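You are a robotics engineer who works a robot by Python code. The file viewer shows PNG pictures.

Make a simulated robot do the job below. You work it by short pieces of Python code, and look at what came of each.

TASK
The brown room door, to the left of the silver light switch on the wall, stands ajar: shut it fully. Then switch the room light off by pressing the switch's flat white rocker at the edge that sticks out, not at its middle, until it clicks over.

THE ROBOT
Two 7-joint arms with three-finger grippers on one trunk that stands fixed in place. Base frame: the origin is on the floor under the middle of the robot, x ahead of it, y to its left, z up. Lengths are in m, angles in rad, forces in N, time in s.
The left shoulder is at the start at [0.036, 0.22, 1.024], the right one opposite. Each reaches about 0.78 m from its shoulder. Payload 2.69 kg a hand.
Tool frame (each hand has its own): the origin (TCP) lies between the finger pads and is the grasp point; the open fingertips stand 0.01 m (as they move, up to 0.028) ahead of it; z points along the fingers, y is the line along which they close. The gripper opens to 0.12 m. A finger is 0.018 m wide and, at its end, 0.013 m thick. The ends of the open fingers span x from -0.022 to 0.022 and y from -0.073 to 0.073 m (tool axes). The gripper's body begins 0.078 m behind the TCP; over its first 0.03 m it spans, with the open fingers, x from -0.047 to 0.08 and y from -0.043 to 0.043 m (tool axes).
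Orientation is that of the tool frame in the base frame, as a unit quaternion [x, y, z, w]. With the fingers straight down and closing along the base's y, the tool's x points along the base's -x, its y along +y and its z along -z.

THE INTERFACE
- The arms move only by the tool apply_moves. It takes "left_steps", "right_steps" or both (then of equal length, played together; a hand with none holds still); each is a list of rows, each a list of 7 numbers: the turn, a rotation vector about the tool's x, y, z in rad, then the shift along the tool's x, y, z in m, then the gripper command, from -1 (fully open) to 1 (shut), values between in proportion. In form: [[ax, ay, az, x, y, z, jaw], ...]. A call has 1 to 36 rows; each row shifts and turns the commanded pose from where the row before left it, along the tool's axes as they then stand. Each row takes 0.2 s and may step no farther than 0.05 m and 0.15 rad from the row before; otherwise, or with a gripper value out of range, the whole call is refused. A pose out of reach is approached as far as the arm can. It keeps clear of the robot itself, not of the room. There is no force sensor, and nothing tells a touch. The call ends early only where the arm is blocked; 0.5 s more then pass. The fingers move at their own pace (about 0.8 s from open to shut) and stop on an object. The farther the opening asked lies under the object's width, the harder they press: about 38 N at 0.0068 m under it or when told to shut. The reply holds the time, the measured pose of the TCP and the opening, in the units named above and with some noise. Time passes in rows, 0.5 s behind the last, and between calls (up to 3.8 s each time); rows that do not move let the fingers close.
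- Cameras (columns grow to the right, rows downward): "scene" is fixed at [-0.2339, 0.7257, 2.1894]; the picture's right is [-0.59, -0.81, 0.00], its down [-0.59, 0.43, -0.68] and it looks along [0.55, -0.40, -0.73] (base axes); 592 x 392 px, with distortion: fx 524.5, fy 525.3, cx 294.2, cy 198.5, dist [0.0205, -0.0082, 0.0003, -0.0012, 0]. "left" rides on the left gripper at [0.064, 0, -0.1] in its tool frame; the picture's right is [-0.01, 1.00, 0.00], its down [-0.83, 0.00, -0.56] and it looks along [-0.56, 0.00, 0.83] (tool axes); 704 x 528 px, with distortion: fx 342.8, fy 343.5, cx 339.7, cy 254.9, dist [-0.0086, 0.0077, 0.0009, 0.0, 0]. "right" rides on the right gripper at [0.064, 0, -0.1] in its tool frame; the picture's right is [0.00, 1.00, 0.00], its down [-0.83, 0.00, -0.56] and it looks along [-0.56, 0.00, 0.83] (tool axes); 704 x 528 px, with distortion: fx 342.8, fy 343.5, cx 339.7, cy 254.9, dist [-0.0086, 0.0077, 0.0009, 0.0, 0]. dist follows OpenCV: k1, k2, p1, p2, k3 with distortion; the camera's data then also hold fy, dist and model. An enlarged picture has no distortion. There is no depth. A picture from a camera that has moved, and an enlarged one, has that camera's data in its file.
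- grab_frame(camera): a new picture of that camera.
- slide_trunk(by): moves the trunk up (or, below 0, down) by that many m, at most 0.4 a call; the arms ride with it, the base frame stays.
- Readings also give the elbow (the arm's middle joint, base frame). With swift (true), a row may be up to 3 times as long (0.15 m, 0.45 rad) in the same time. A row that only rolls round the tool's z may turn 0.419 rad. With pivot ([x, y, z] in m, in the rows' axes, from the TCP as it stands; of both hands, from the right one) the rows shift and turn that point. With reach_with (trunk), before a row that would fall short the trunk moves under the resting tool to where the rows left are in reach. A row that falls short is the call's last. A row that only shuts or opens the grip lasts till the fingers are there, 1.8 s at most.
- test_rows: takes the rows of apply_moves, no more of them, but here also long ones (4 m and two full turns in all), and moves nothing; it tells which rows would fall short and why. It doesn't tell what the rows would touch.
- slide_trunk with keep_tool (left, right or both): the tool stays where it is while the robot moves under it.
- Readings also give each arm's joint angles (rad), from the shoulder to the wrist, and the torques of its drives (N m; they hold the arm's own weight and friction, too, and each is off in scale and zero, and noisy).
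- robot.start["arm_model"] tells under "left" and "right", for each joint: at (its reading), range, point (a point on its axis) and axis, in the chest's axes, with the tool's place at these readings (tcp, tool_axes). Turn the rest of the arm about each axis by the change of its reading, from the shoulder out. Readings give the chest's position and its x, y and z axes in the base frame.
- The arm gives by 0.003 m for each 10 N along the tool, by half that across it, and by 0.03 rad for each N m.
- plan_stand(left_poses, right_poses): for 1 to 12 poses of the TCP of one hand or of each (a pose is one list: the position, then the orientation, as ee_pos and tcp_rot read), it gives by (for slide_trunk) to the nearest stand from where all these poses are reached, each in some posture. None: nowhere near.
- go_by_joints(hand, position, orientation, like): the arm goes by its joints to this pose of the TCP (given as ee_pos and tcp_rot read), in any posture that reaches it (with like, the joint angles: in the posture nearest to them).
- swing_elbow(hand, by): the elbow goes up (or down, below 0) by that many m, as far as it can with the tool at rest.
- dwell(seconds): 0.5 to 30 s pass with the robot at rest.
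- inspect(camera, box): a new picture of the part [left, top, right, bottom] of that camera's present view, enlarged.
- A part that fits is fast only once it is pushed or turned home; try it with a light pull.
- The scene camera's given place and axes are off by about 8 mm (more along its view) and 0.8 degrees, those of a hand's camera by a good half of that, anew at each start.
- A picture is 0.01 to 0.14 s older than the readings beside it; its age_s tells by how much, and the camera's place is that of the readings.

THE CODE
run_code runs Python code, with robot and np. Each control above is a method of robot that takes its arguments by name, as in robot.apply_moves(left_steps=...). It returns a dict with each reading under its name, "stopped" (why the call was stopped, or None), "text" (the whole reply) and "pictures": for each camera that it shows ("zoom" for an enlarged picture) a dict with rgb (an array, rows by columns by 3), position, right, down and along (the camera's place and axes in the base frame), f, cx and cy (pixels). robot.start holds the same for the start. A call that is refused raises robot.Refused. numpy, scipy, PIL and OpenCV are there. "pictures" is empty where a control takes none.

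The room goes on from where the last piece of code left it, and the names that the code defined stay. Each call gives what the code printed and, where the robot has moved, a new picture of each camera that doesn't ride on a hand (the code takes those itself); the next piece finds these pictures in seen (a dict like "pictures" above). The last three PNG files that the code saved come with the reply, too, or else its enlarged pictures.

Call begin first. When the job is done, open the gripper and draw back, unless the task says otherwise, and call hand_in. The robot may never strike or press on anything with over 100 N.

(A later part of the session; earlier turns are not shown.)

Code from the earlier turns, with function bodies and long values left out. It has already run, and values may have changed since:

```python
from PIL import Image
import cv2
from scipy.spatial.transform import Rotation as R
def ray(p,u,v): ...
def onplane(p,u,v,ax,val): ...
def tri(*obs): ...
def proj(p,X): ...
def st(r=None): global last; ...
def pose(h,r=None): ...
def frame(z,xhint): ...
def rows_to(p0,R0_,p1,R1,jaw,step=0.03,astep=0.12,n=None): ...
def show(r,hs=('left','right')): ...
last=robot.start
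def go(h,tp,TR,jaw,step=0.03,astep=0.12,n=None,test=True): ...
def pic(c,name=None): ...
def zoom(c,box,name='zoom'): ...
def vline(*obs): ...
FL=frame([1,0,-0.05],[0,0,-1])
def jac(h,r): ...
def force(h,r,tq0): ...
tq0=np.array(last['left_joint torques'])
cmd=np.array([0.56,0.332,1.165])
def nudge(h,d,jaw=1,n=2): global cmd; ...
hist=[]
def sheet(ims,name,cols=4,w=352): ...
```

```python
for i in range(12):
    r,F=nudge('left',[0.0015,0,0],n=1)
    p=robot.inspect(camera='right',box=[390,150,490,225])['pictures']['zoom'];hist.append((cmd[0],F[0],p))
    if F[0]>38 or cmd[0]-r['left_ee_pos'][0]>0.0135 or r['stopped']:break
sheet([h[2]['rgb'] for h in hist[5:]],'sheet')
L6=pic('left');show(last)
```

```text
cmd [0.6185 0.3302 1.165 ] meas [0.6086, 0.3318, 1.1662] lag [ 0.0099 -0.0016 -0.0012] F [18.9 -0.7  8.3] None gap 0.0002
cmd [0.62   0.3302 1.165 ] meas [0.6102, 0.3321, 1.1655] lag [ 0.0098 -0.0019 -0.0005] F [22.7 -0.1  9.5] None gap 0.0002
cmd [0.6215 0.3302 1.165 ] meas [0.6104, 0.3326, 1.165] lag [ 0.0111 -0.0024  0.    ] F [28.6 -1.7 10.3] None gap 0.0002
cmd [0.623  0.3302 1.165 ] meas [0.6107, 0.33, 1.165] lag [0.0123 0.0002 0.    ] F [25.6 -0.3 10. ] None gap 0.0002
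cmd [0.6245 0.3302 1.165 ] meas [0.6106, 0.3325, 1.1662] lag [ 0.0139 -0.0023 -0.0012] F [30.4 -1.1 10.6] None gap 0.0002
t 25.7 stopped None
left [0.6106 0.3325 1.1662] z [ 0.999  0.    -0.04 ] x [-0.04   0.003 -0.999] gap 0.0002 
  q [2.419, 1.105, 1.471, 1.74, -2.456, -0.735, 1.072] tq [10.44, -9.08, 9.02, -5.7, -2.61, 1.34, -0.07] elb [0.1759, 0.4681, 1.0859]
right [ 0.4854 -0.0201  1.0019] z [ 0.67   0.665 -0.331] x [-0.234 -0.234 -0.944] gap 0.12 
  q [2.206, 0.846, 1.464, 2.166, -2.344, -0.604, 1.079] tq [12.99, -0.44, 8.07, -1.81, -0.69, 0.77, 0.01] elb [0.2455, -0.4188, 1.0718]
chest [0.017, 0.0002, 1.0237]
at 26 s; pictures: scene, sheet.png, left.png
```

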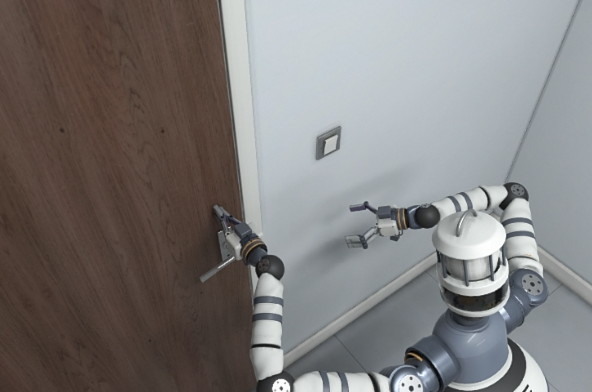

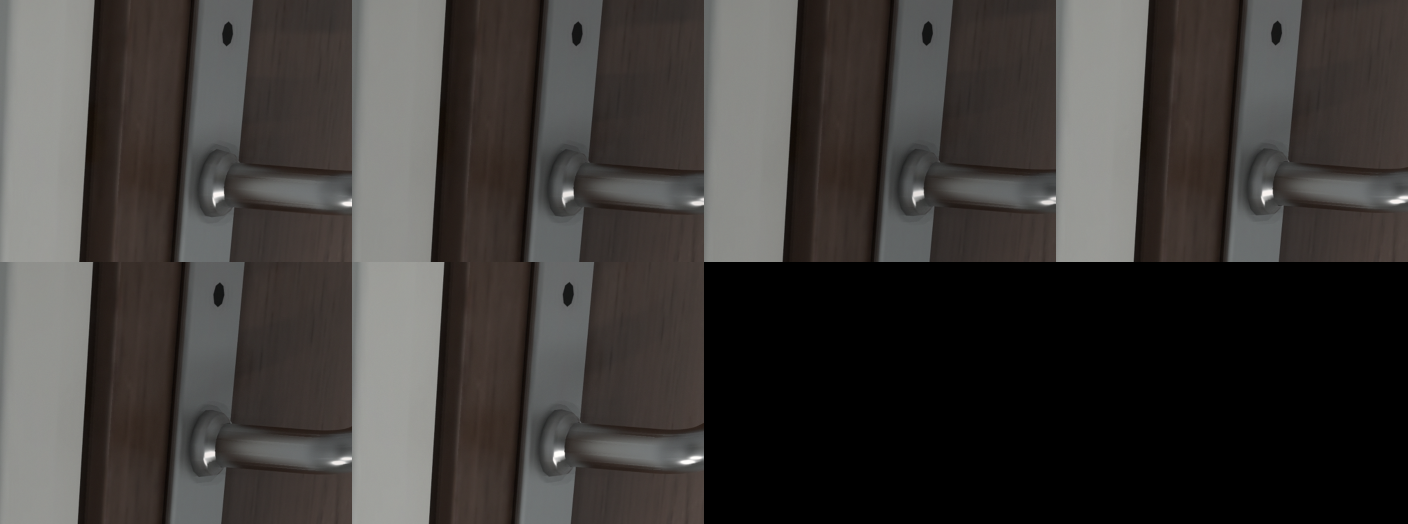

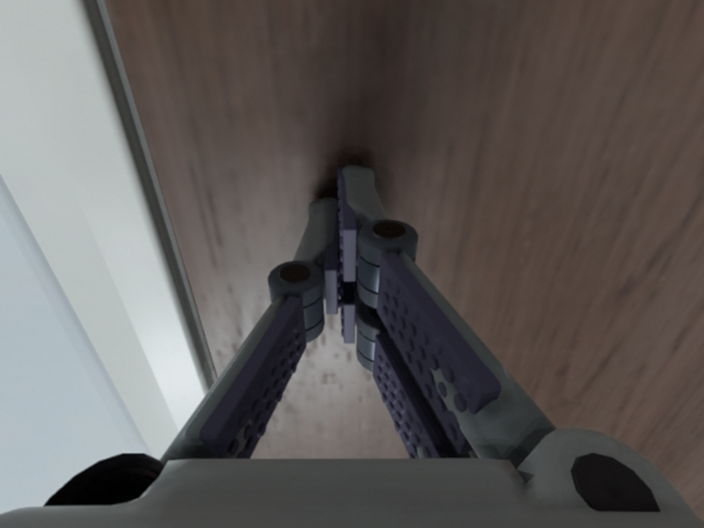

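```python
ZS2=zoom('scene',[185,215,285,290],'zs2')
ZR6=zoom('right',[360,110,560,260],'zr6')
```

```text
at 26 s; pictures: zs2.png, zr6.png
```

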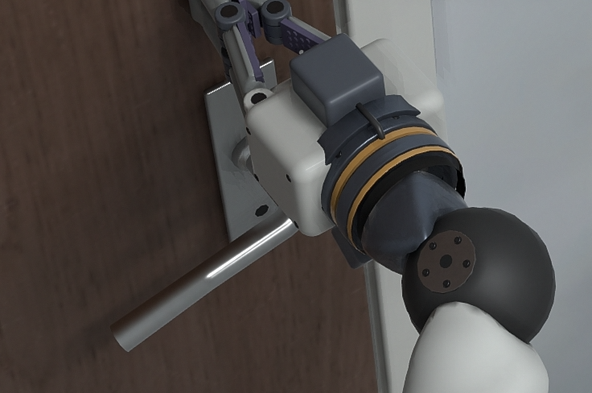

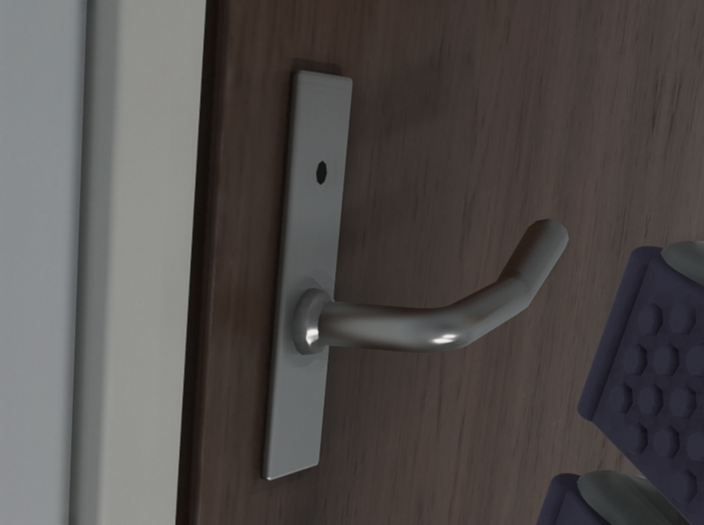

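```python
r,F=nudge('left',[-0.022,0,0],n=14)
r,F=nudge('left',[-0.03,0,0],n=6)
go('left',[0.49,0.36,1.13],FL,1,step=0.02)
FH=frame([1,0,0],[0,1,0])
go('left',[0.48,0.41,1.01],FH,-0.3,step=0.02,astep=0.12)
L7=pic('left');R7=pic('right');ZR7=zoom('right',[360,110,560,260],'zr7')
```

```text
cmd [0.6025 0.3302 1.165 ] meas [0.6025, 0.33, 1.1649] lag [-0.      0.0002  0.0001] F [-5.7  0.8  0.7] None gap 0.0002
cmd [0.5725 0.3302 1.165 ] meas [0.5735, 0.3319, 1.1645] lag [-0.001  -0.0017  0.0005] F [-0.1 -0.7  0.7] None gap 0.0002
t 32.0 stopped None
left [0.4889 0.3606 1.1307] z [ 0.999  0.    -0.045] x [-0.045  0.003 -0.999] gap 0.0002 
  q [2.519, 1.541, 1.473, 2.236, -2.393, -0.848, 1.019] tq [6.3, -7.01, 6.98, -1.35, -1.06, 0.6, -0.11] elb [0.0703, 0.5135, 1.0349]
chest [0.0214, -0.0005, 1.024]
t 35.3 stopped None
left [0.4803 0.4071 1.0087] z [ 1.    -0.004  0.002] x [0.004 1.    0.002] gap 0.0777 
  q [2.847, 1.869, 0.778, 2.258, -2.854, -0.52, -0.463] tq [5.09, -9.78, 7.67, 0.58, -0.77, 0.52, -0.12] elb [0.0127, 0.5023, 0.9511]
chest [0.0213, -0.0004, 1.0239]
at 35 s; pictures: scene, left.png, right.png, zr7.png
```

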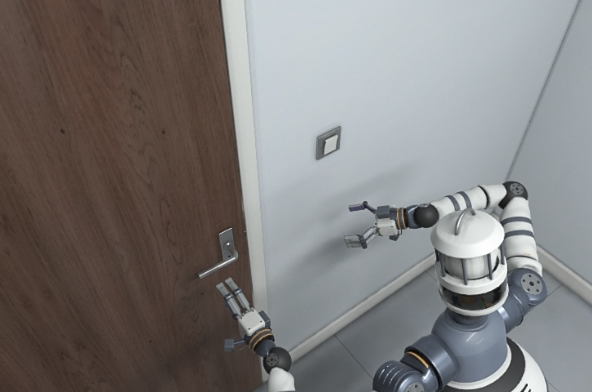

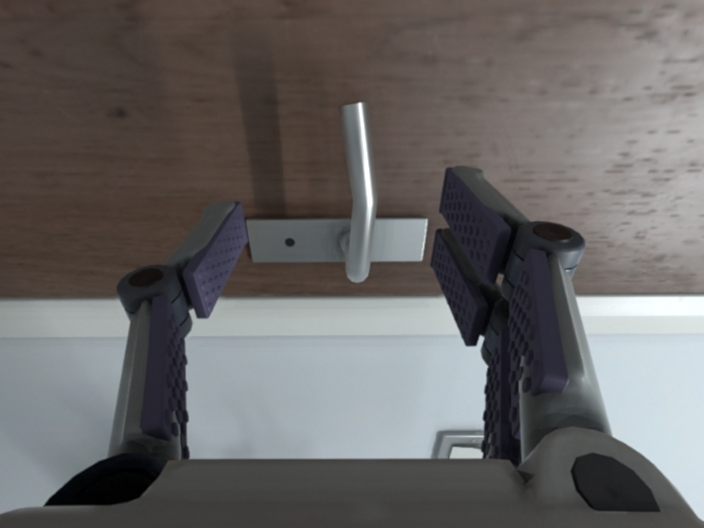

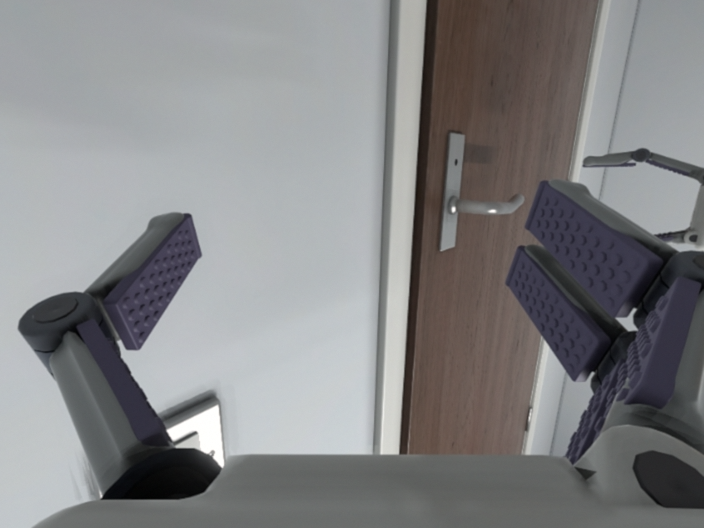

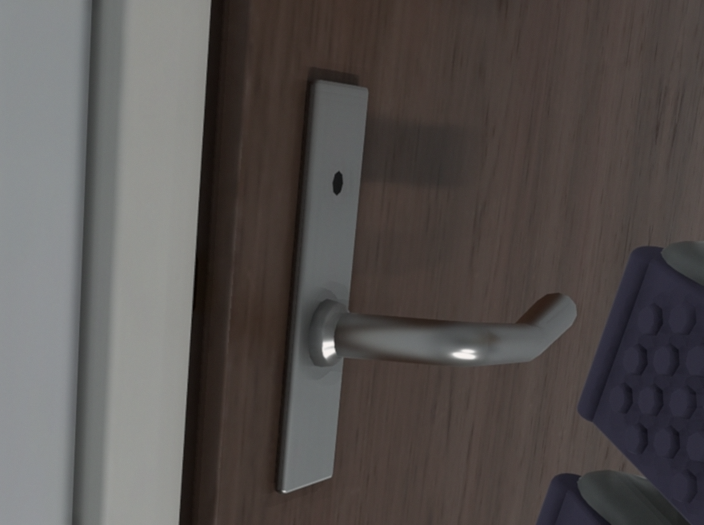

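```python
ZL7=zoom('left',[200,80,500,305],'zl7')
ZS7=zoom('scene',[180,220,270,280],'zs7')
print('plate corners',tri((L7,427,219),(ZR7,333,478)),tri((L7,423,261),(ZR7,283,491)),tri((L7,248,219),(ZR7,368,88)),tri((L7,253,262),(ZR7,316,81)))
print('keyhole',tri((L7,290,242),(ZR7,337,183)))
print('tip',tri((L7,353,103),(ZR7,560,308)))
print('neck base',tri((L7,351,241),(ZR7,332,334)))
```

```text
plate corners (array([0.6226, 0.3455, 1.0776]), [0.0005, 0.0005]) (array([0.6223, 0.3059, 1.0781]), [0.0021, 0.0021]) (array([0.6238, 0.3449, 0.9326]), [0.0037, 0.0037]) (array([0.6229, 0.304 , 0.9321]), [0.0026, 0.0026])
keyhole (array([0.622 , 0.3248, 0.9658]), [0.0025, 0.0025])
tip (array([0.5759, 0.439 , 1.014 ]), [0.0023, 0.0023])
neck base (array([0.6195, 0.3272, 1.0182]), [0.0, 0.0])
at 35 s; pictures: zl7.png, zs7.png
```

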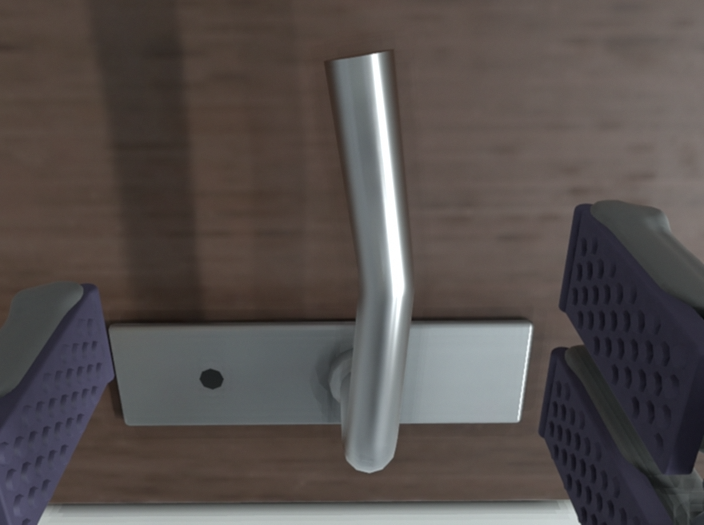

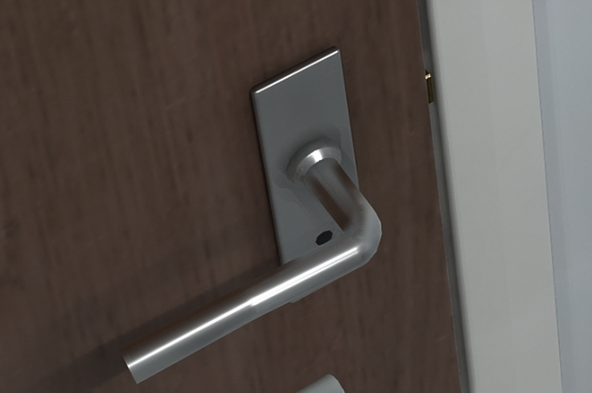

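```python
for n,uv in [('tip',(360,57)),('kink',(387,295)),('elbow',(370,455))]: print(n,onplane(ZL7,*uv,0,0.573).round(4))
print('rose',onplane(ZL7,364,378,0,0.621).round(4))
PIV=np.array([0.573,0.325,1.018])
G=np.array([0.573,0.408,1.017]);GR=R.from_rotvec([-0.08,0,0])*FH
def lever(a,dx=0):
    Q=R.from_rotvec([-np.radians(a),0,0]);return PIV+Q.apply(G-PIV)+[dx,0,0],Q*GR
p,Q=pose('left');rows=rows_to(p,Q,G,GR,-0.3,0.015)
p,Q=G,GR
for a,dx in [(10,0),(20,0),(30,0),(38,0),(38,0.02),(20,0.02),(0,0.02)]:
    p1,Q1=lever(a,dx);rows+=rows_to(p,Q,p1,Q1,1,0.015);p,Q=p1,Q1
print(len(rows),robot.test_rows(left_steps=rows)['text'])
```

```text
tip [0.573  0.4388 1.0165]
kink [0.573  0.3806 1.0247]
elbow [0.573  0.3279 1.0217]
rose [0.621  0.3253 1.0218]
23 left hand would fall short: row 2, 3, 4, 5, 6, 7, 9, 11, 13, 15, 16, 17 (row 2: joint 1, 5 at its end (1 is at the shoulder); short by 0.008 m and 0.017 rad; another posture of the arm reaches the last pose; with reach_with the robot looks for a place from which the rows are in reach)
at 35 s; pictures: scene
```

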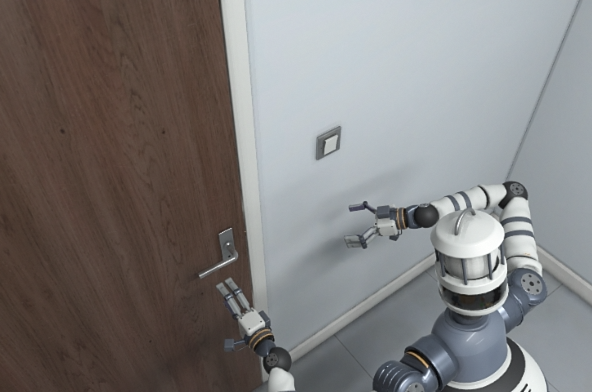

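```python
r=robot.swing_elbow(hand='left',by=0.12);st(r);show(r,['left']);print(r['text'][:300])
PIV=np.array([0.573,0.325,1.020]);G=np.array([0.573,0.408,1.0195]);GR=R.from_rotvec([-0.1,0,0])*FH
def testall():
    p,Q=pose('left');rows=rows_to(p,Q,G,GR,-0.3,0.015)
    p,Q=G,GR
    for a,dx in [(10,0),(20,0),(30,0),(38,0),(38,0.02),(20,0.02),(0,0.02)]:
        p1,Q1=lever(a,dx);rows+=rows_to(p,Q,p1,Q1,1,0.015);p,Q=p1,Q1
    print(len(rows),robot.test_rows(left_steps=rows)['text'])
testall()
```

```text
t 35.8 stopped None
left [0.4803 0.4072 1.009 ] z [ 1.    -0.002  0.002] x [ 0.002  1.    -0.004] gap 0.0777 
  q [2.845, 1.869, 0.782, 2.26, -2.85, -0.522, -0.463] tq [4.66, -11.01, 7.76, 0.36, -0.74, 0.51, -0.03] elb [0.0127, 0.5023, 0.9511]
chest [0.0214, -0.0004, 1.0239]
t: 35.8
left_ee_pos: [0.4803, 0.4072, 1.009]
left_tcp_rot: [0.499, 0.5, 0.499, 0.502]
left_finger_gap: 0.0777
left_joint angles: [2.845, 1.869, 0.782, 2.26, -2.85, -0.522, -0.463]
left_joint torques: [4.66, -11.01, 7.76, 0.36, -0.74, 0.51, -0.03]
left_elbow: [0.0127, 0.5023, 0.9511]
left hand out of
23 left hand would fall short: row 2, 3, 4, 5, 6, 7, 9, 11, 13, 15, 16, 17 (row 2: joint 1, 5 at its end (1 is at the shoulder); short by 0.008 m and 0.017 rad; another posture of the arm reaches the last pose; with reach_with the robot looks for a place from which the rows are in reach)
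at 36 s; pictures: scene
```

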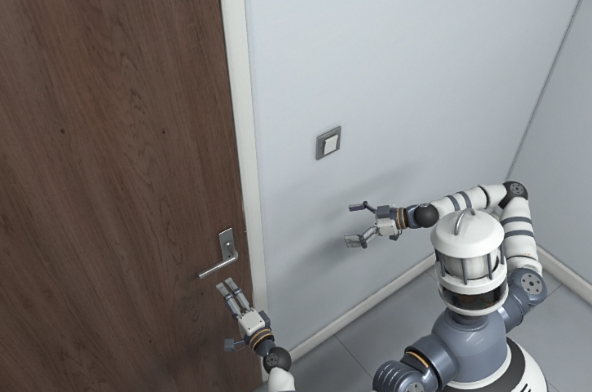

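```python
print(r['text'][280:])
from scipy.optimize import least_squares
def fk(h,q,cp,C):
    m=robot.start['arm_model'][h];dq=np.array(q)-np.array(m['at']);T=np.eye(4);pt=[]
    for i in range(7):
        a=np.array(m['axis'][i]);a=a/np.linalg.norm(a);p=np.array(m['point'][i]);pt.append(C@(T[:3,:3]@p+T[:3,3])+cp)
        Ti=np.eye(4);Ti[:3,:3]=R.from_rotvec(a*dq[i]).as_matrix();Ti[:3,3]=p-Ti[:3,:3]@p;T=T@Ti
    return C@(T[:3,:3]@np.array(m['tcp'])+T[:3,3])+cp,R.from_matrix(C@T[:3,:3]@np.array(m['tool_axes']).T),pt
cp=np.array(last['chest position']);C=np.array(last['chest axes']).T
print(fk('left',last['left_joint angles'],cp,C)[:1],fk('left',last['left_joint angles'],cp,C)[1].as_quat(),C)
rg=np.array(robot.start['arm_model']['left']['range'])
def ik(h,p,Q,q0,cp,C,w=0.003):
    def f(q):
        a,B,_=fk(h,q,cp,C);return np.r_[a-p,0.3*(B*Q.inv()).as_rotvec(),w*(q-q0)]
    s=least_squares(f,np.clip(q0,rg[:,0]+1e-3,rg[:,1]-1e-3),bounds=(rg[:,0],rg[:,1]));return s.x,np.linalg.norm(s.fun[:6])
q0=np.array(last['left_joint angles'])
for dz in [0,-0.1,-0.18]:
    q=np.array([2.419, 1.105, 1.471, 1.74, -2.456, -0.735, -0.5])
    for a,dx in [(0,-0.09),(0,0),(38,0),(38,0.02),(0,0.02)]:
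        q,e=ik('left',*lever(a,dx),q,cp+[0,0,dz],C);print(dz,a,dx,q.round(2),round(e,4),fk('left',q,cp+[0,0,dz],C)[2][3].round(2))
```

```text
11]
left hand out of reach, approached as far as the arm can: row 1
right_ee_pos: [0.4902, -0.0204, 1.0004]
right_tcp_rot: [-0.313, 0.754, 0.22, 0.534]
right_finger_gap: 0.12
right_joint angles: [2.229, 0.843, 1.442, 2.164, -2.346, -0.595, 1.087]
right_joint torques: [13.12, -0.11, 8.3, -1.96, -0.71, 0.74, -0.04]
right_elbow: [0.2438, -0.4195, 1.0746]
trunk travel left (down, up): [-0.383, 0.054]
chest position: [0.0214, -0.0004, 1.0239]
chest axes: [[0.9355, 0.0, -0.3534], [0.0, 1.0, 0.0], [0.3534, 0.0, 0.9355]]
(array([0.48188067, 0.40750171, 1.00894304]),) [0.49992464 0.49993061 0.4984676  0.501672  ] [[ 0.9355  0.      0.3534]
 [ 0.      1.      0.    ]
 [-0.3534  0.      0.9355]]
0 0 -0.09 [ 2.7   1.82  0.93  2.26 -2.86 -0.52 -0.29] 0.0003 [0.02 0.51 0.97]
0 0 0 [ 1.07  1.38  2.57  1.93 -2.86 -0.5  -0.31] 0.0043 [0.1  0.5  0.98]
0 38 0 [ 1.01  1.31  2.57  1.91 -2.86 -0.5   0.3 ] 0.0277 [0.11 0.5  0.96]
0 38 0.02 [ 1.04  1.23  2.57  1.84 -2.86 -0.48  0.23] 0.0213 [0.13 0.49 0.94]
0 0 0.02 [ 1.15  1.3   2.51  1.85 -2.86 -0.49 -0.37] 0.0 [0.12 0.5  0.97]
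-0.1 0 -0.09 [ 2.44  1.68  1.5   2.18 -2.37 -0.66 -0.56] 0.0 [0.04 0.51 0.91]
-0.1 0 0 [ 2.34  1.41  1.47  1.87 -2.52 -0.55 -0.44] 0.0 [0.11 0.5  0.94]
-0.1 38 0 [ 2.11  1.42  1.55  1.96 -2.83 -0.56  0.5 ] 0.0001 [0.11 0.5  0.93]
-0.1 38 0.02 [ 2.1   1.36  1.55  1.88 -2.84 -0.54  0.51] 0.0 [0.13 0.5  0.93]
-0.1 0 0.02 [ 2.37  1.34  1.41  1.79 -2.54 -0.51 -0.4 ] 0.0001 [0.13 0.5  0.95]
-0.18 0 -0.09 [ 2.57  1.54  1.62  2.03 -2.09 -0.82 -0.77] 0.0 [0.07 0.51 0.86]
-0.18 0 0 [ 2.47  1.3   1.56  1.72 -2.18 -0.66 -0.74] 0.0 [0.13 0.49 0.89]
-0.18 38 0 [ 2.27  1.35  1.64  1.87 -2.43 -0.65  0.14] 0.0001 [0.13 0.5  0.87]
-0.18 38 0.02 [ 2.26  1.29  1.63  1.78 -2.44 -0.62  0.14] 0.0 [0.14 0.49 0.87]
-0.18 0 0.02 [ 2.45  1.24  1.55  1.64 -2.19 -0.63 -0.74] 0.0001 [0.15 0.49 0.9 ]
at 36 s; pictures: none, as the robot has not moved
```

```python
r=robot.slide_trunk(by=-0.09,keep_tool='both');st(r);show(r);print(r['chest axes'])
if not r['stopped']:
    r=robot.slide_trunk(by=-0.09,keep_tool='both');st(r);show(r);print(r['chest axes'])
testall()
```

```text
t 37.9 stopped None
left [0.4806 0.4092 1.0097] z [ 1.    -0.002  0.002] x [ 0.002  1.    -0.004] gap 0.0777 
  q [2.896, 1.794, 1.258, 2.271, -2.339, -0.689, -0.745] tq [4.66, -8.69, 6.14, -0.74, -0.88, 0.86, -0.03] elb [0.0412, 0.5105, 0.89]
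right [ 0.491  -0.0196  1.002 ] z [ 0.667  0.667 -0.333] x [-0.233 -0.238 -0.943] gap 0.12 
  q [2.601, 0.834, 1.585, 2.117, -1.916, -0.716, 0.876] tq [11.68, -0.18, 7.34, -3.15, -0.79, 0.99, 0.05] elb [0.2509, -0.415, 1.0243]
chest [0.0441, -0.0007, 0.931]
[[0.8564, 0.0, -0.5163], [0.0, 1.0, 0.0], [0.5163, 0.0, 0.8564]]
t 40.0 stopped None
left [0.4806 0.4089 1.0094] z [ 1.    -0.002  0.002] x [ 0.002  1.    -0.004] gap 0.0777 
  q [2.971, 1.66, 1.562, 2.159, -2.042, -0.873, -0.895] tq [4.43, -8.76, 5.84, -1.34, -0.95, 1.01, -0.01] elb [0.0794, 0.5127, 0.8399]
right [ 0.4888 -0.0184  1.0012] z [ 0.668  0.664 -0.336] x [-0.236 -0.239 -0.942] gap 0.12 
  q [2.826, 0.771, 1.707, 1.957, -1.625, -0.85, 0.707] tq [11.11, -0.47, 7.03, -3.75, -0.77, 1.19, 0.02] elb [0.2602, -0.4032, 0.9734]
chest [0.0599, -0.0004, 0.8495]
[[0.8023, 0.0, -0.5969], [0.0, 1.0, 0.0], [0.5969, 0.0, 0.8023]]
23 every row is in reach
at 40 s; pictures: scene
```

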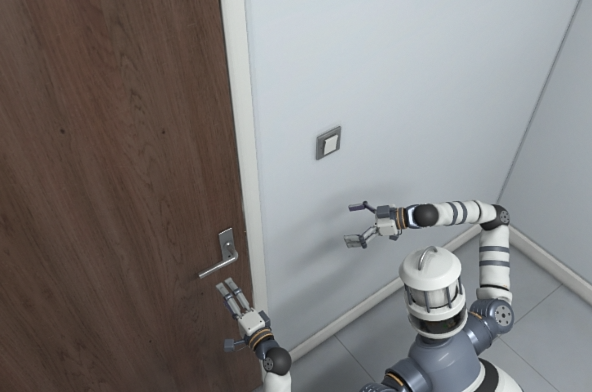

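```python
go('left',G+[-0.04,0,0],GR,-0.1,step=0.012)
L8=pic('left','l8')
print('tip/kink proj',proj(L8,[0.573,0.4388,1.0165]),proj(L8,[0.573,0.3806,1.0247]))
go('left',G+[0.002,0,0],GR,-0.1,step=0.008)
L9=pic('left','l9');ZR9=zoom('right',[420,110,620,260],'zr9')
```

```text
t 41.4 stopped None
left [0.5336 0.4075 1.0195] z [1.    0.002 0.004] x [-0.002  0.995 -0.096] gap 0.0656 
  q [2.901, 1.496, 1.553, 1.984, -2.11, -0.803, -0.764] tq [6.16, -7.75, 6.52, -1.16, -0.94, 0.99, -0.01] elb [0.1157, 0.5091, 0.8639]
chest [0.0611, -0.001, 0.8445]
tip/kink proj [340.10093178 132.08797622] [346.0754116  256.93889762]
t 43.1 stopped None
left [0.5736 0.4082 1.0194] z [ 1.     0.001 -0.003] x [-0.001  0.995 -0.103] gap 0.0656 
  q [2.763, 1.382, 1.646, 1.84, -2.136, -0.757, -0.77] tq [7.88, -6.14, 7.24, -1.33, -0.87, 1.01, -0.03] elb [0.1479, 0.4998, 0.8713]
chest [0.0628, 0.0002, 0.8398]
at 43 s; pictures: scene, l8.png, l9.png, zr9.png
```

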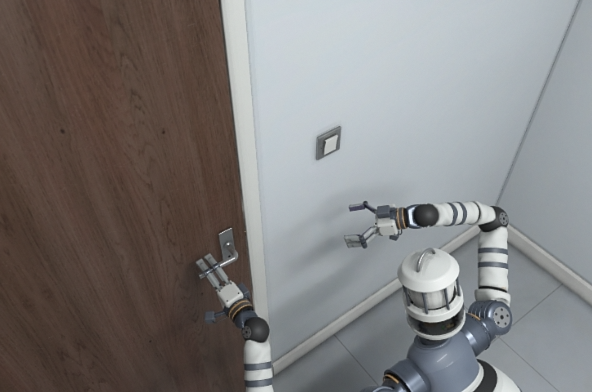

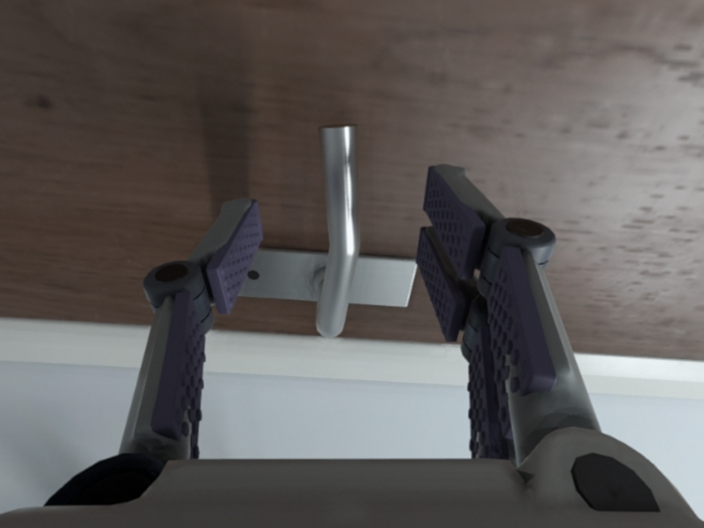

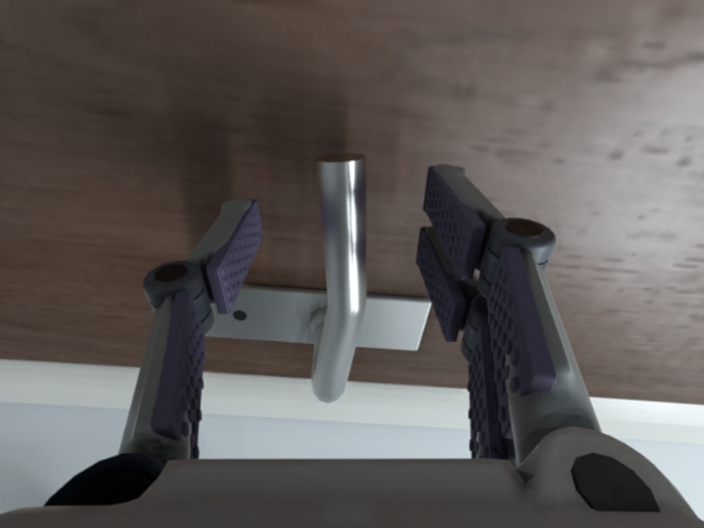

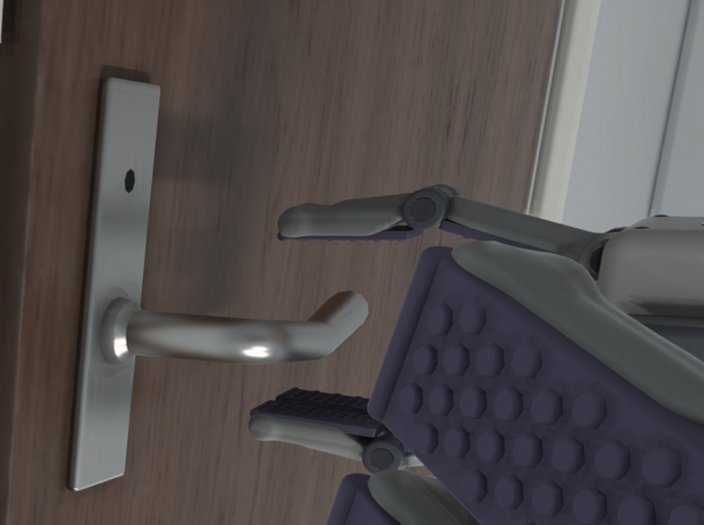

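```python
print(tri((L7,353,103),(L8,338,127),(L9,342,158)),tri((L7,290,242),(L8,253,275),(L9,240,315)))
r=robot.apply_moves(left_steps=[[0,0,0,0,0,0,1]]);st(r);show(r,['left'])
tq0=np.array(last['left_joint torques'])
cur=[0,0.002]
def lv(a,dx,n=3,jaw=1):
    p0,Q0=lever(*cur);p1,Q1=lever(a,dx)
    r=robot.apply_moves(left_steps=rows_to(p0,Q0,p1,Q1,jaw,n=n));st(r);cur[:]=[a,dx]
    p,Q=pose('left');F=force('left',r,tq0);lag=p1-p
    print(a,round(dx,4),'meas',p,'lag',lag.round(4),'rot lag',(Q1*Q.inv()).as_rotvec().round(3),'F',F,'t7',r['left_joint torques'][6],'gap',r['left_finger_gap'],r['stopped'])
    return r,F,lag
for a in [6,12,18,24,30]:
    r,F,lag=lv(a,0.002)
    if np.linalg.norm(F)>30 or r['stopped']:break
L10=pic('left');ZS10=zoom('scene',[180,220,270,300],'zs10')
```

```text
(array([0.5832, 0.4379, 1.0165]), [0.0003, 0.0009, 0.0008]) (array([0.6277, 0.322 , 0.9668]), [0.0008, 0.0014, 0.0006])
t 44.1 stopped None
left [0.5737 0.4082 1.0199] z [ 1.    -0.    -0.004] x [-0.     0.992 -0.124] gap 0.0153 
  q [2.765, 1.382, 1.649, 1.838, -2.131, -0.759, -0.752] tq [6.11, -7.21, 5.64, -1.52, -1.13, 0.52, -1.02] elb [0.1479, 0.4998, 0.8713]
chest [0.0627, 0.0001, 0.8399]
6 0.002 meas [0.574  0.4071 1.0133] lag [ 0.001   0.0004 -0.0025] rot lag [ 0.012 -0.    -0.004] F [-5.5  0.3 -4.2] t7 -0.57 gap 0.015 None
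12 0.002 meas [0.5739 0.407  1.0054] lag [ 0.0011 -0.0009 -0.0031] rot lag [ 0.012 -0.003 -0.004] F [-6.2 -1.5 -4.8] t7 -0.48 gap 0.015 None
18 0.002 meas [0.5719 0.4036 0.9969] lag [ 0.0031  0.0002 -0.003 ] rot lag [ 0.009 -0.003 -0.005] F [-7.8 -1.5 -4.1] t7 -0.32 gap 0.015 None
24 0.002 meas [0.5735 0.4008 0.9894] lag [ 0.0015 -0.0002 -0.0036] rot lag [ 0.006 -0.001 -0.007] F [-7.6 -1.8 -4.6] t7 -0.49 gap 0.015 None
30 0.002 meas [0.5744 0.3996 0.9804] lag [ 0.0006 -0.003  -0.0023] rot lag [ 0.008 -0.006 -0.003] F [-8.  -2.  -3.6] t7 -0.49 gap 0.015 None
at 49 s; pictures: scene, left.png, zs10.png
```

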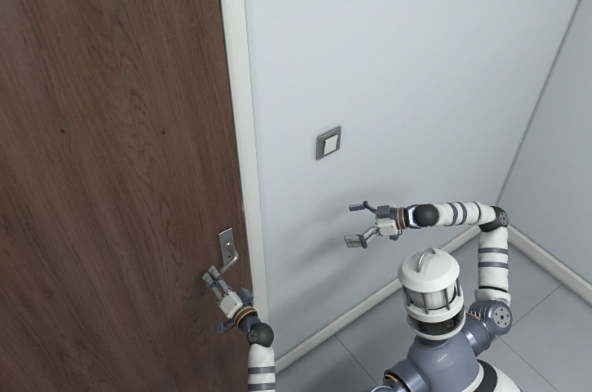

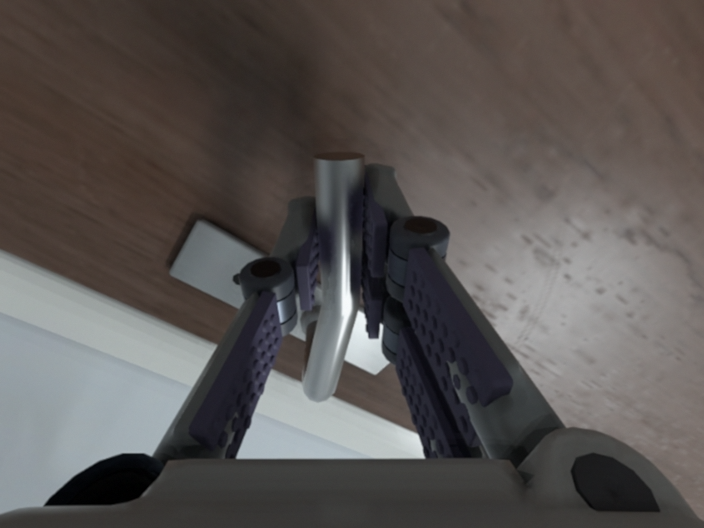

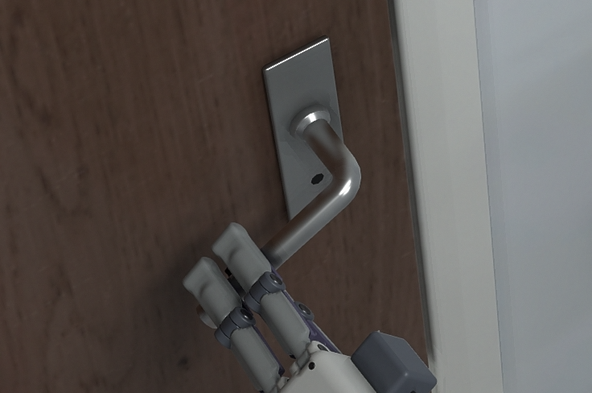

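```python
r,F,lag=lv(33,0.002,n=2)
tq0=np.array(last['left_joint torques'])
hist=[]
for i in range(12):
    r,F,lag=lv(33,cur[1]+0.003,n=2)
    hist.append(robot.inspect(camera='right',box=[390,150,490,225])['pictures']['zoom']['rgb'])
    if F[0]>18 or lag[0]>0.007 or r['stopped']:break
sheet(hist,'sheet')
L11=pic('left');ZS11=zoom('scene',[180,220,270,300],'zs11')
```

```text
33 0.002 meas [0.5737 0.3969 0.9768] lag [ 0.0013 -0.0026 -0.0024] rot lag [ 0.009 -0.005 -0.006] F [-2.5 -3.1 -2.4] t7 -0.46 gap 0.015 None
33 0.005 meas [0.5767 0.3961 0.9768] lag [ 0.0013 -0.0018 -0.0024] rot lag [ 0.009 -0.005 -0.009] F [-2.8  0.5 -0.9] t7 -0.42 gap 0.015 None
33 0.008 meas [0.5809 0.3958 0.9754] lag [ 0.0001 -0.0015 -0.001 ] rot lag [ 0.007 -0.003 -0.009] F [-1.9  1.2 -0.8] t7 -0.3 gap 0.015 None
33 0.011 meas [0.5816 0.3954 0.9762] lag [ 0.0024 -0.0011 -0.0018] rot lag [ 0.007 -0.003 -0.009] F [-0.2  1.7 -0.2] t7 -0.33 gap 0.015 None
33 0.014 meas [0.5842 0.3957 0.9764] lag [ 0.0028 -0.0014 -0.002 ] rot lag [ 0.007 -0.005 -0.007] F [0.5 1.1 0.4] t7 -0.32 gap 0.015 None
33 0.017 meas [0.5883 0.3957 0.9756] lag [ 0.0017 -0.0014 -0.0012] rot lag [ 0.007 -0.003 -0.009] F [-5.   1.  -1.1] t7 -0.41 gap 0.015 None
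33 0.02 meas [0.591  0.3952 0.9773] lag [ 0.002  -0.0009 -0.0029] rot lag [ 0.011 -0.002 -0.006] F [-5.5  2.3 -1. ] t7 -0.36 gap 0.015 None
33 0.023 meas [0.591  0.3955 0.9776] lag [ 0.005  -0.0012 -0.0032] rot lag [ 0.004 -0.002 -0.002] F [-0.1  3.2 -0.8] t7 -0.27 gap 0.015 None
33 0.026 meas [0.5908 0.3948 0.9771] lag [ 0.0082 -0.0005 -0.0027] rot lag [ 0.003 -0.001 -0.004] F [9.8 2.1 0.9] t7 -0.16 gap 0.015 None
at 56 s; pictures: scene, sheet.png, left.png, zs11.png
```

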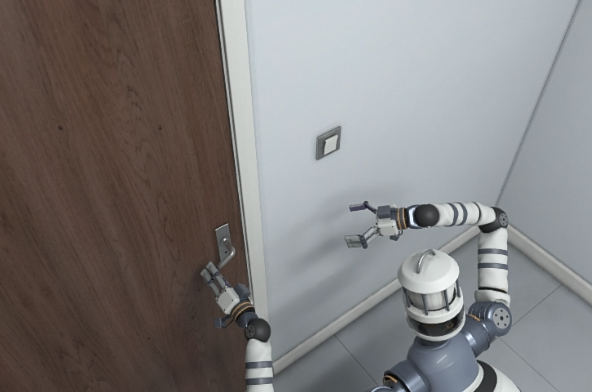

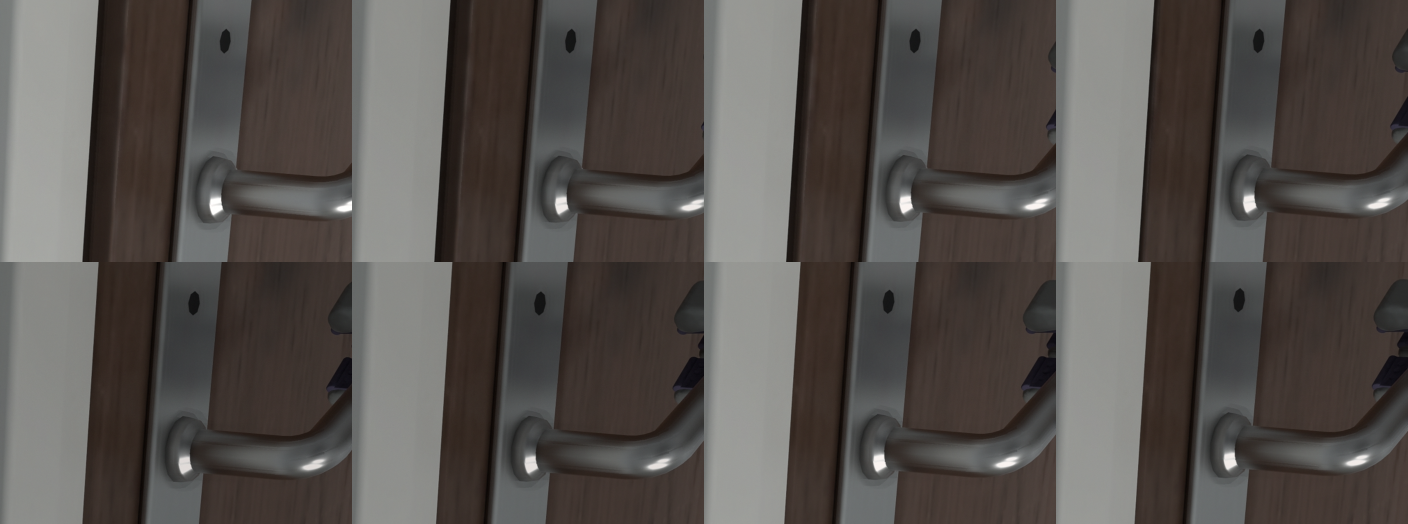

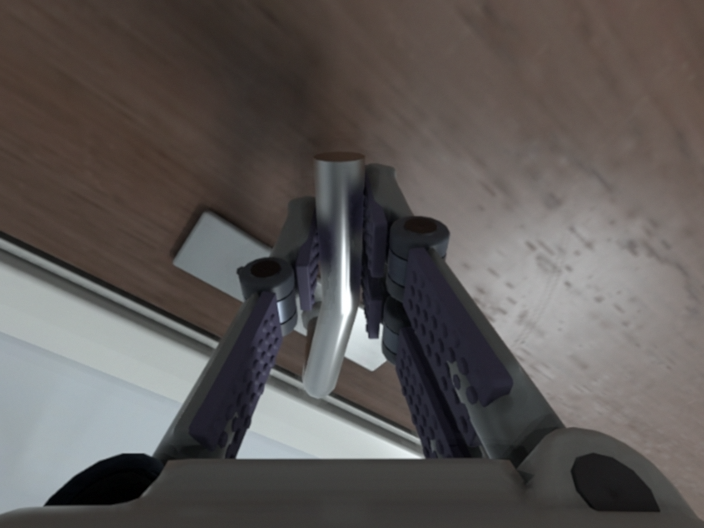

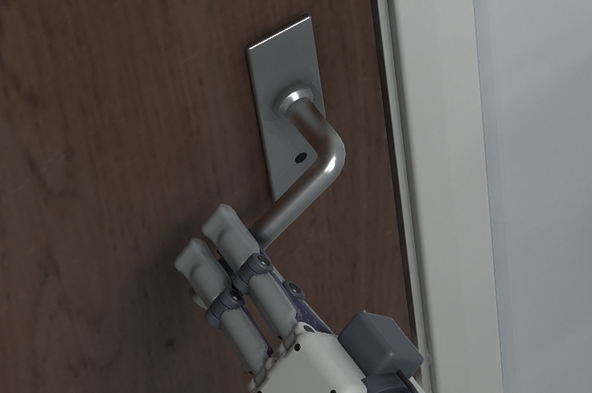

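```python
for a in [27,21,15,9,4,0]:
    r,F,lag=lv(a,0.025)
    if np.linalg.norm(F)>35 or r['stopped']:break
ZS12=zoom('scene',[180,210,270,290],'zs12')
hist=[robot.inspect(camera='right',box=[390,150,490,225])['pictures']['zoom']['rgb']]
for dx in [0.021,0.018,0.015,0.012,0.010]:
    r,F,lag=lv(0,dx,n=2)
    hist.append(robot.inspect(camera='right',box=[390,150,490,225])['pictures']['zoom']['rgb'])
    if lag[0]<-0.005:break
sheet(hist,'sheet',cols=3)
```

```text
27 0.025 meas [0.5908 0.3984 0.9848] lag [ 0.0072  0.0003 -0.0029] rot lag [ 0.01  -0.001 -0.001] F [10.4  2.3  2.3] t7 -0.2 gap 0.015 None
21 0.025 meas [0.5908 0.4014 0.9933] lag [ 0.0072  0.0009 -0.0035] rot lag [ 0.009 -0.001 -0.001] F [13.3  2.7  2.6] t7 -0.14 gap 0.015 None
15 0.025 meas [0.5907 0.4047 1.0019] lag [ 0.0073  0.0003 -0.0039] rot lag [ 0.008 -0.002  0.   ] F [13.3  3.5  3.2] t7 -0.18 gap 0.015 None
9 0.025 meas [0.5909 0.4059 1.0096] lag [ 0.0071  0.001  -0.0031] rot lag [ 0.014 -0.002  0.002] F [6.6 4.1 0.3] t7 -0.27 gap 0.015 None
4 0.025 meas [0.591  0.4067 1.0171] lag [ 0.007   0.0011 -0.0034] rot lag [0.01  0.    0.004] F [6.3 6.9 1.6] t7 -0.14 gap 0.015 None
0 0.025 meas [0.5915 0.4075 1.0199] lag [ 0.0065  0.0005 -0.0004] rot lag [ 0.036 -0.002  0.002] F [8.  7.4 5. ] t7 -1.4 gap 0.015 None
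0 0.021 meas [0.5915 0.4075 1.0199] lag [ 0.0025  0.0005 -0.0004] rot lag [ 0.032 -0.002  0.006] F [-0.9  6.8  2.2] t7 -1.33 gap 0.0156 None
0 0.018 meas [0.5892 0.4071 1.0203] lag [ 0.0018  0.0009 -0.0008] rot lag [ 0.03  -0.002  0.008] F [-9.2  6.1 -1. ] t7 -1.21 gap 0.0156 None
0 0.015 meas [0.5891 0.4071 1.0203] lag [-0.0011  0.0009 -0.0008] rot lag [ 0.029 -0.001  0.005] F [-13.5   4.8  -2.2] t7 -1.32 gap 0.0156 None
0 0.012 meas [0.5891 0.4071 1.0203] lag [-0.0041  0.0009 -0.0008] rot lag [0.03  0.    0.006] F [-23.2   6.2  -5.4] t7 -1.23 gap 0.0156 None
0 0.01 meas [0.589  0.4071 1.0203] lag [-0.006   0.0009 -0.0008] rot lag [0.03  0.    0.006] F [-28.4   5.2  -6.8] t7 -1.31 gap 0.0156 None
at 65 s; pictures: scene, zs12.png, sheet.png
```

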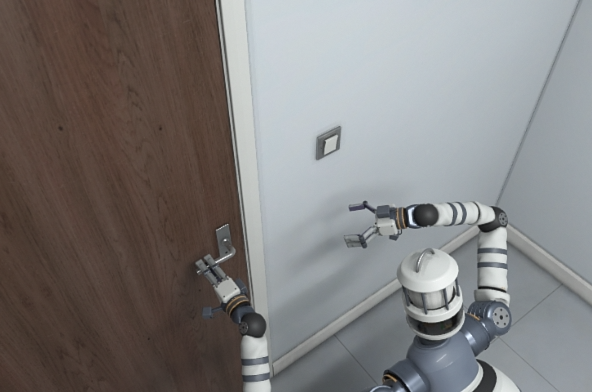

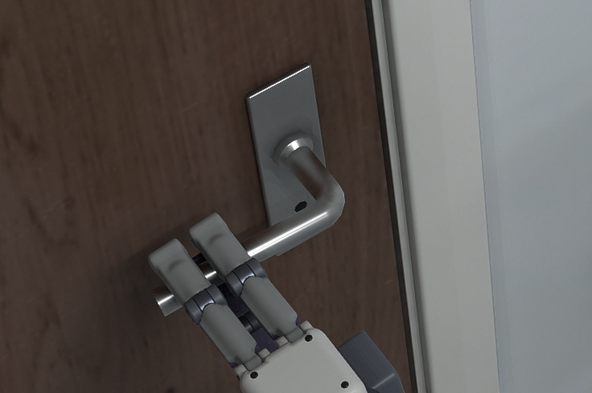

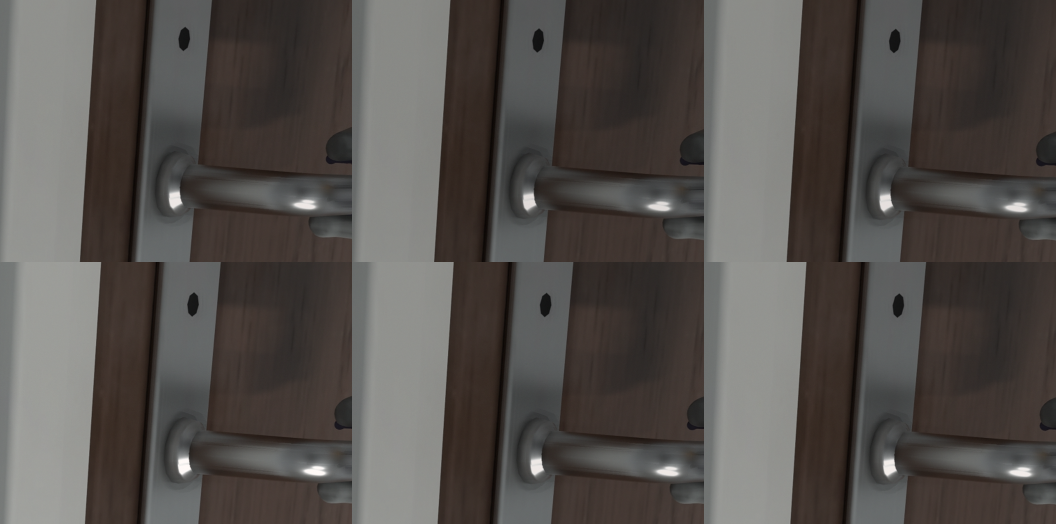

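```python
r,F,lag=lv(0,0.021,n=5)
r=robot.apply_moves(left_steps=[[0,0,0,0,0,0,-0.1]]);st(r);show(r,['left'])
p,Q=pose('left')
go('left',p+[-0.075,0,0],Q,-0.1,step=0.012)
L13=pic('left');R13=pic('right')
```

```text
0 0.021 meas [0.5908 0.406  1.0203] lag [ 0.0032  0.002  -0.0008] rot lag [ 0.032 -0.002 -0.002] F [-5.3  6.9  0.3] t7 -1.24 gap 0.0156 None
t 67.5 stopped None
left [0.594  0.4082 1.0196] z [ 1.     0.001 -0.001] x [-0.001  0.994 -0.109] gap 0.0655 
  q [2.663, 1.325, 1.745, 1.765, -2.143, -0.749, -0.794] tq [7.72, -4.96, 7.35, -1.16, -0.84, 1.04, -0.06] elb [0.1653, 0.4939, 0.8712]
chest [0.0647, 0.0003, 0.8378]
t 69.4 stopped None
left [0.5178 0.4086 1.0192] z [ 1.     0.001 -0.001] x [-0.001  0.995 -0.103] gap 0.0655 
  q [2.71, 1.534, 1.782, 2.026, -2.082, -0.841, -0.78] tq [5.79, -5.87, 6.43, -1.46, -0.76, 1.03, -0.1] elb [0.1085, 0.5121, 0.8564]
chest [0.0612, -0.0009, 0.8439]
at 69 s; pictures: scene, left.png, right.png
```

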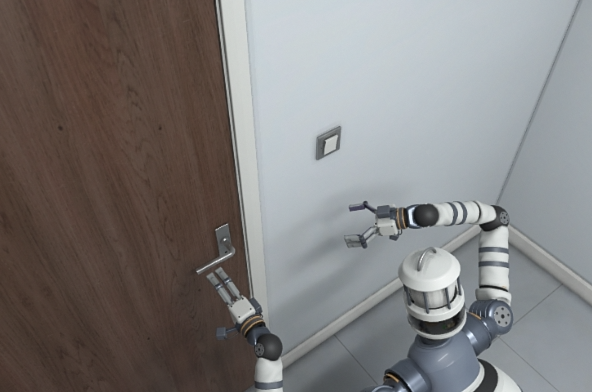

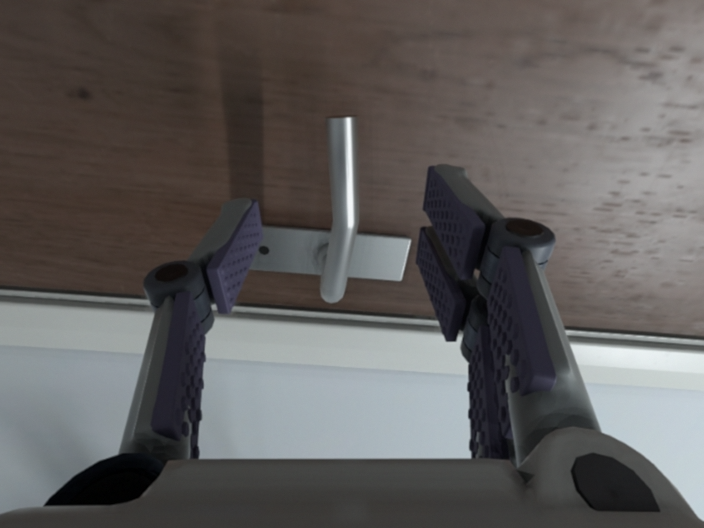

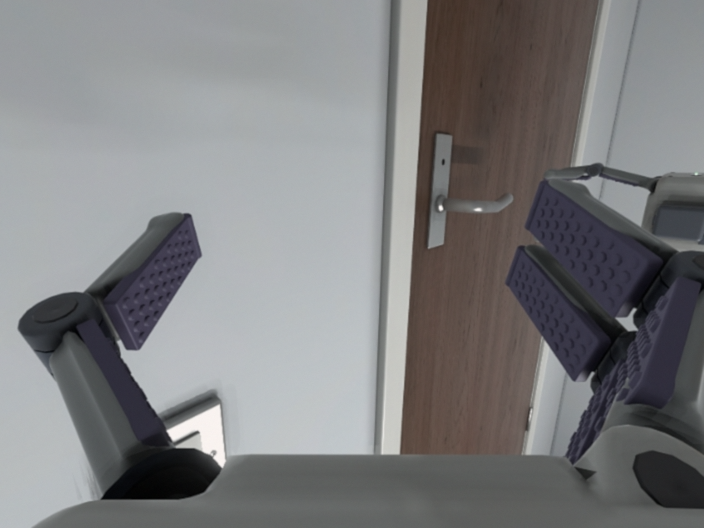

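```python
p,Q=pose('left')
go('left',p+[-0.03,-0.03,0],Q,-1,step=0.015)
r=robot.slide_trunk(by=0.17);st(r);show(r)
t=np.radians(12)
FS=frame([np.cos(t),0,np.sin(t)],[0,1,0])
print(FS.as_matrix())
p,Q=pose('right')
A=np.array([0.53,-0.041,1.205])
rows=rows_to(p,Q,A,FS,1)+rows_to(A,FS,[0.62,-0.041,1.214],FS,1)
print(len(rows),robot.test_rows(right_steps=rows)['text'])
```

```text
t 70.7 stopped None
left [0.4887 0.3789 1.0197] z [1.    0.003 0.001] x [-0.003  0.995 -0.101] gap 0.1192 
  q [2.751, 1.557, 1.81, 2.182, -2.117, -0.956, -0.667] tq [5.64, -6.93, 6.04, -2.23, -0.93, 0.86, -0.14] elb [0.1, 0.5135, 0.8551]
chest [0.0612, -0.0009, 0.8439]
t 73.4 stopped None
left [0.4902 0.3785 1.1888] z [ 1.     0.004 -0.008] x [-0.004  0.995 -0.102] gap 0.1192 
  q [2.806, 1.475, 1.421, 2.08, -2.166, -0.881, -0.635] tq [6.49, -9.92, 6.65, -2.08, -0.85, 0.75, -0.1] elb [0.0861, 0.5076, 1.0411]
right [ 0.4893 -0.0204  1.1689] z [ 0.669  0.664 -0.333] x [-0.236 -0.235 -0.943] gap 0.12 
  q [2.96, 0.679, 1.162, 1.831, -1.302, -0.49, 0.536] tq [11.8, -0.9, 6.83, -5.74, -0.3, 1.17, -0.02] elb [0.1862, -0.3849, 1.1966]
chest [0.0251, 0.0006, 1.0098]
[[ 1.11022302e-16 -2.07911691e-01  9.78147601e-01]
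 [ 1.00000000e+00  1.11022302e-16 -1.11022302e-16]
 [-1.11022302e-16  9.78147601e-01  2.07911691e-01]]
20 right hand would fall short: row 17 (row 17: joint 5, 7 at its end (1 is at the shoulder); short by 0.023 m and 0.017 rad; another posture of the arm reaches the last pose; with reach_with the robot looks for a place from which the rows are in reach)
at 73 s; pictures: scene
```

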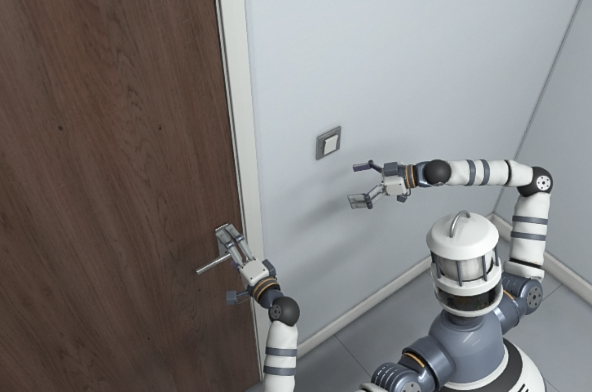

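```python
p,Q=pose('right')
for nm,pit,yaw,xh in [('in',12,10,[0,1,0]),('in',12,20,[0,1,0]),('in',8,15,[0,1,0]),('out',-12,0,[0,-1,0]),('out',-12,15,[0,-1,0]),('out',10,10,[0,-1,0]),('down',12,10,[0,0,-1])]:
    a,b=np.radians([pit,yaw]);F_=frame([np.cos(a)*np.cos(b),np.cos(a)*np.sin(b),np.sin(a)],xh)
    rows=rows_to(p,Q,A,F_,1)+rows_to(A,F_,[0.62,-0.041,1.214],F_,1)
    print(nm,pit,yaw,len(rows),robot.test_rows(right_steps=rows)['text'])
```

```text
in 12 10 19 every row is in reach
in 12 20 18 every row is in reach
in 8 15 19 every row is in reach
out -12 0 17 every row is in reach
out -12 15 17 every row is in reach
out 10 10 19 every row is in reach
down 12 10 11 every row is in reach
at 73 s; pictures: scene
```

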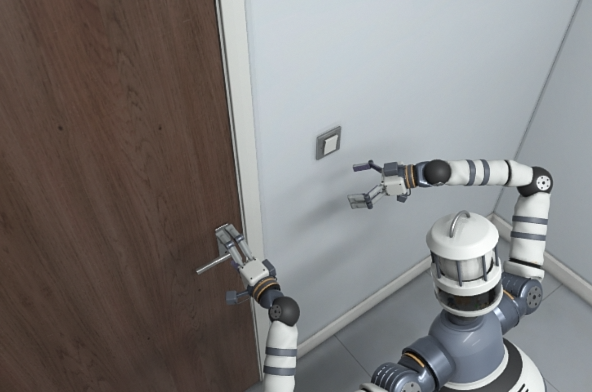

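```python
a,b=np.radians([14,12]);FS=frame([np.cos(a)*np.cos(b),np.cos(a)*np.sin(b),np.sin(a)],[0,1,0])
JW=0.7
go('right',[0.52,-0.05,1.21],FS,JW)
R14=pic('right')
p,Q=pose('left')
for zz,xh,tp in [([0.9,-0.45,0],[0,1,0],[0.53,0.2,1.21]),([0.8,-0.6,0],[0,1,0],[0.55,0.18,1.21])]:
    print(robot.test_rows(left_steps=rows_to(p,Q,tp,frame(zz,xh),-1))['text'])
```

```text
t 77.1 stopped None
right [ 0.5191 -0.0485  1.2134] z [0.95  0.21  0.232] x [-0.204  0.978 -0.051] gap 0.0182 
  q [2.384, 0.595, 1.689, 2.075, -2.868, -1.293, 3.018] tq [13.53, -0.22, 7.48, -3.11, -1.46, 0.11, -0.08] elb [0.2755, -0.359, 1.1085]
chest [0.0253, 0.0005, 1.0134]
every row is in reach
every row is in reach
at 77 s; pictures: scene, right.png
```

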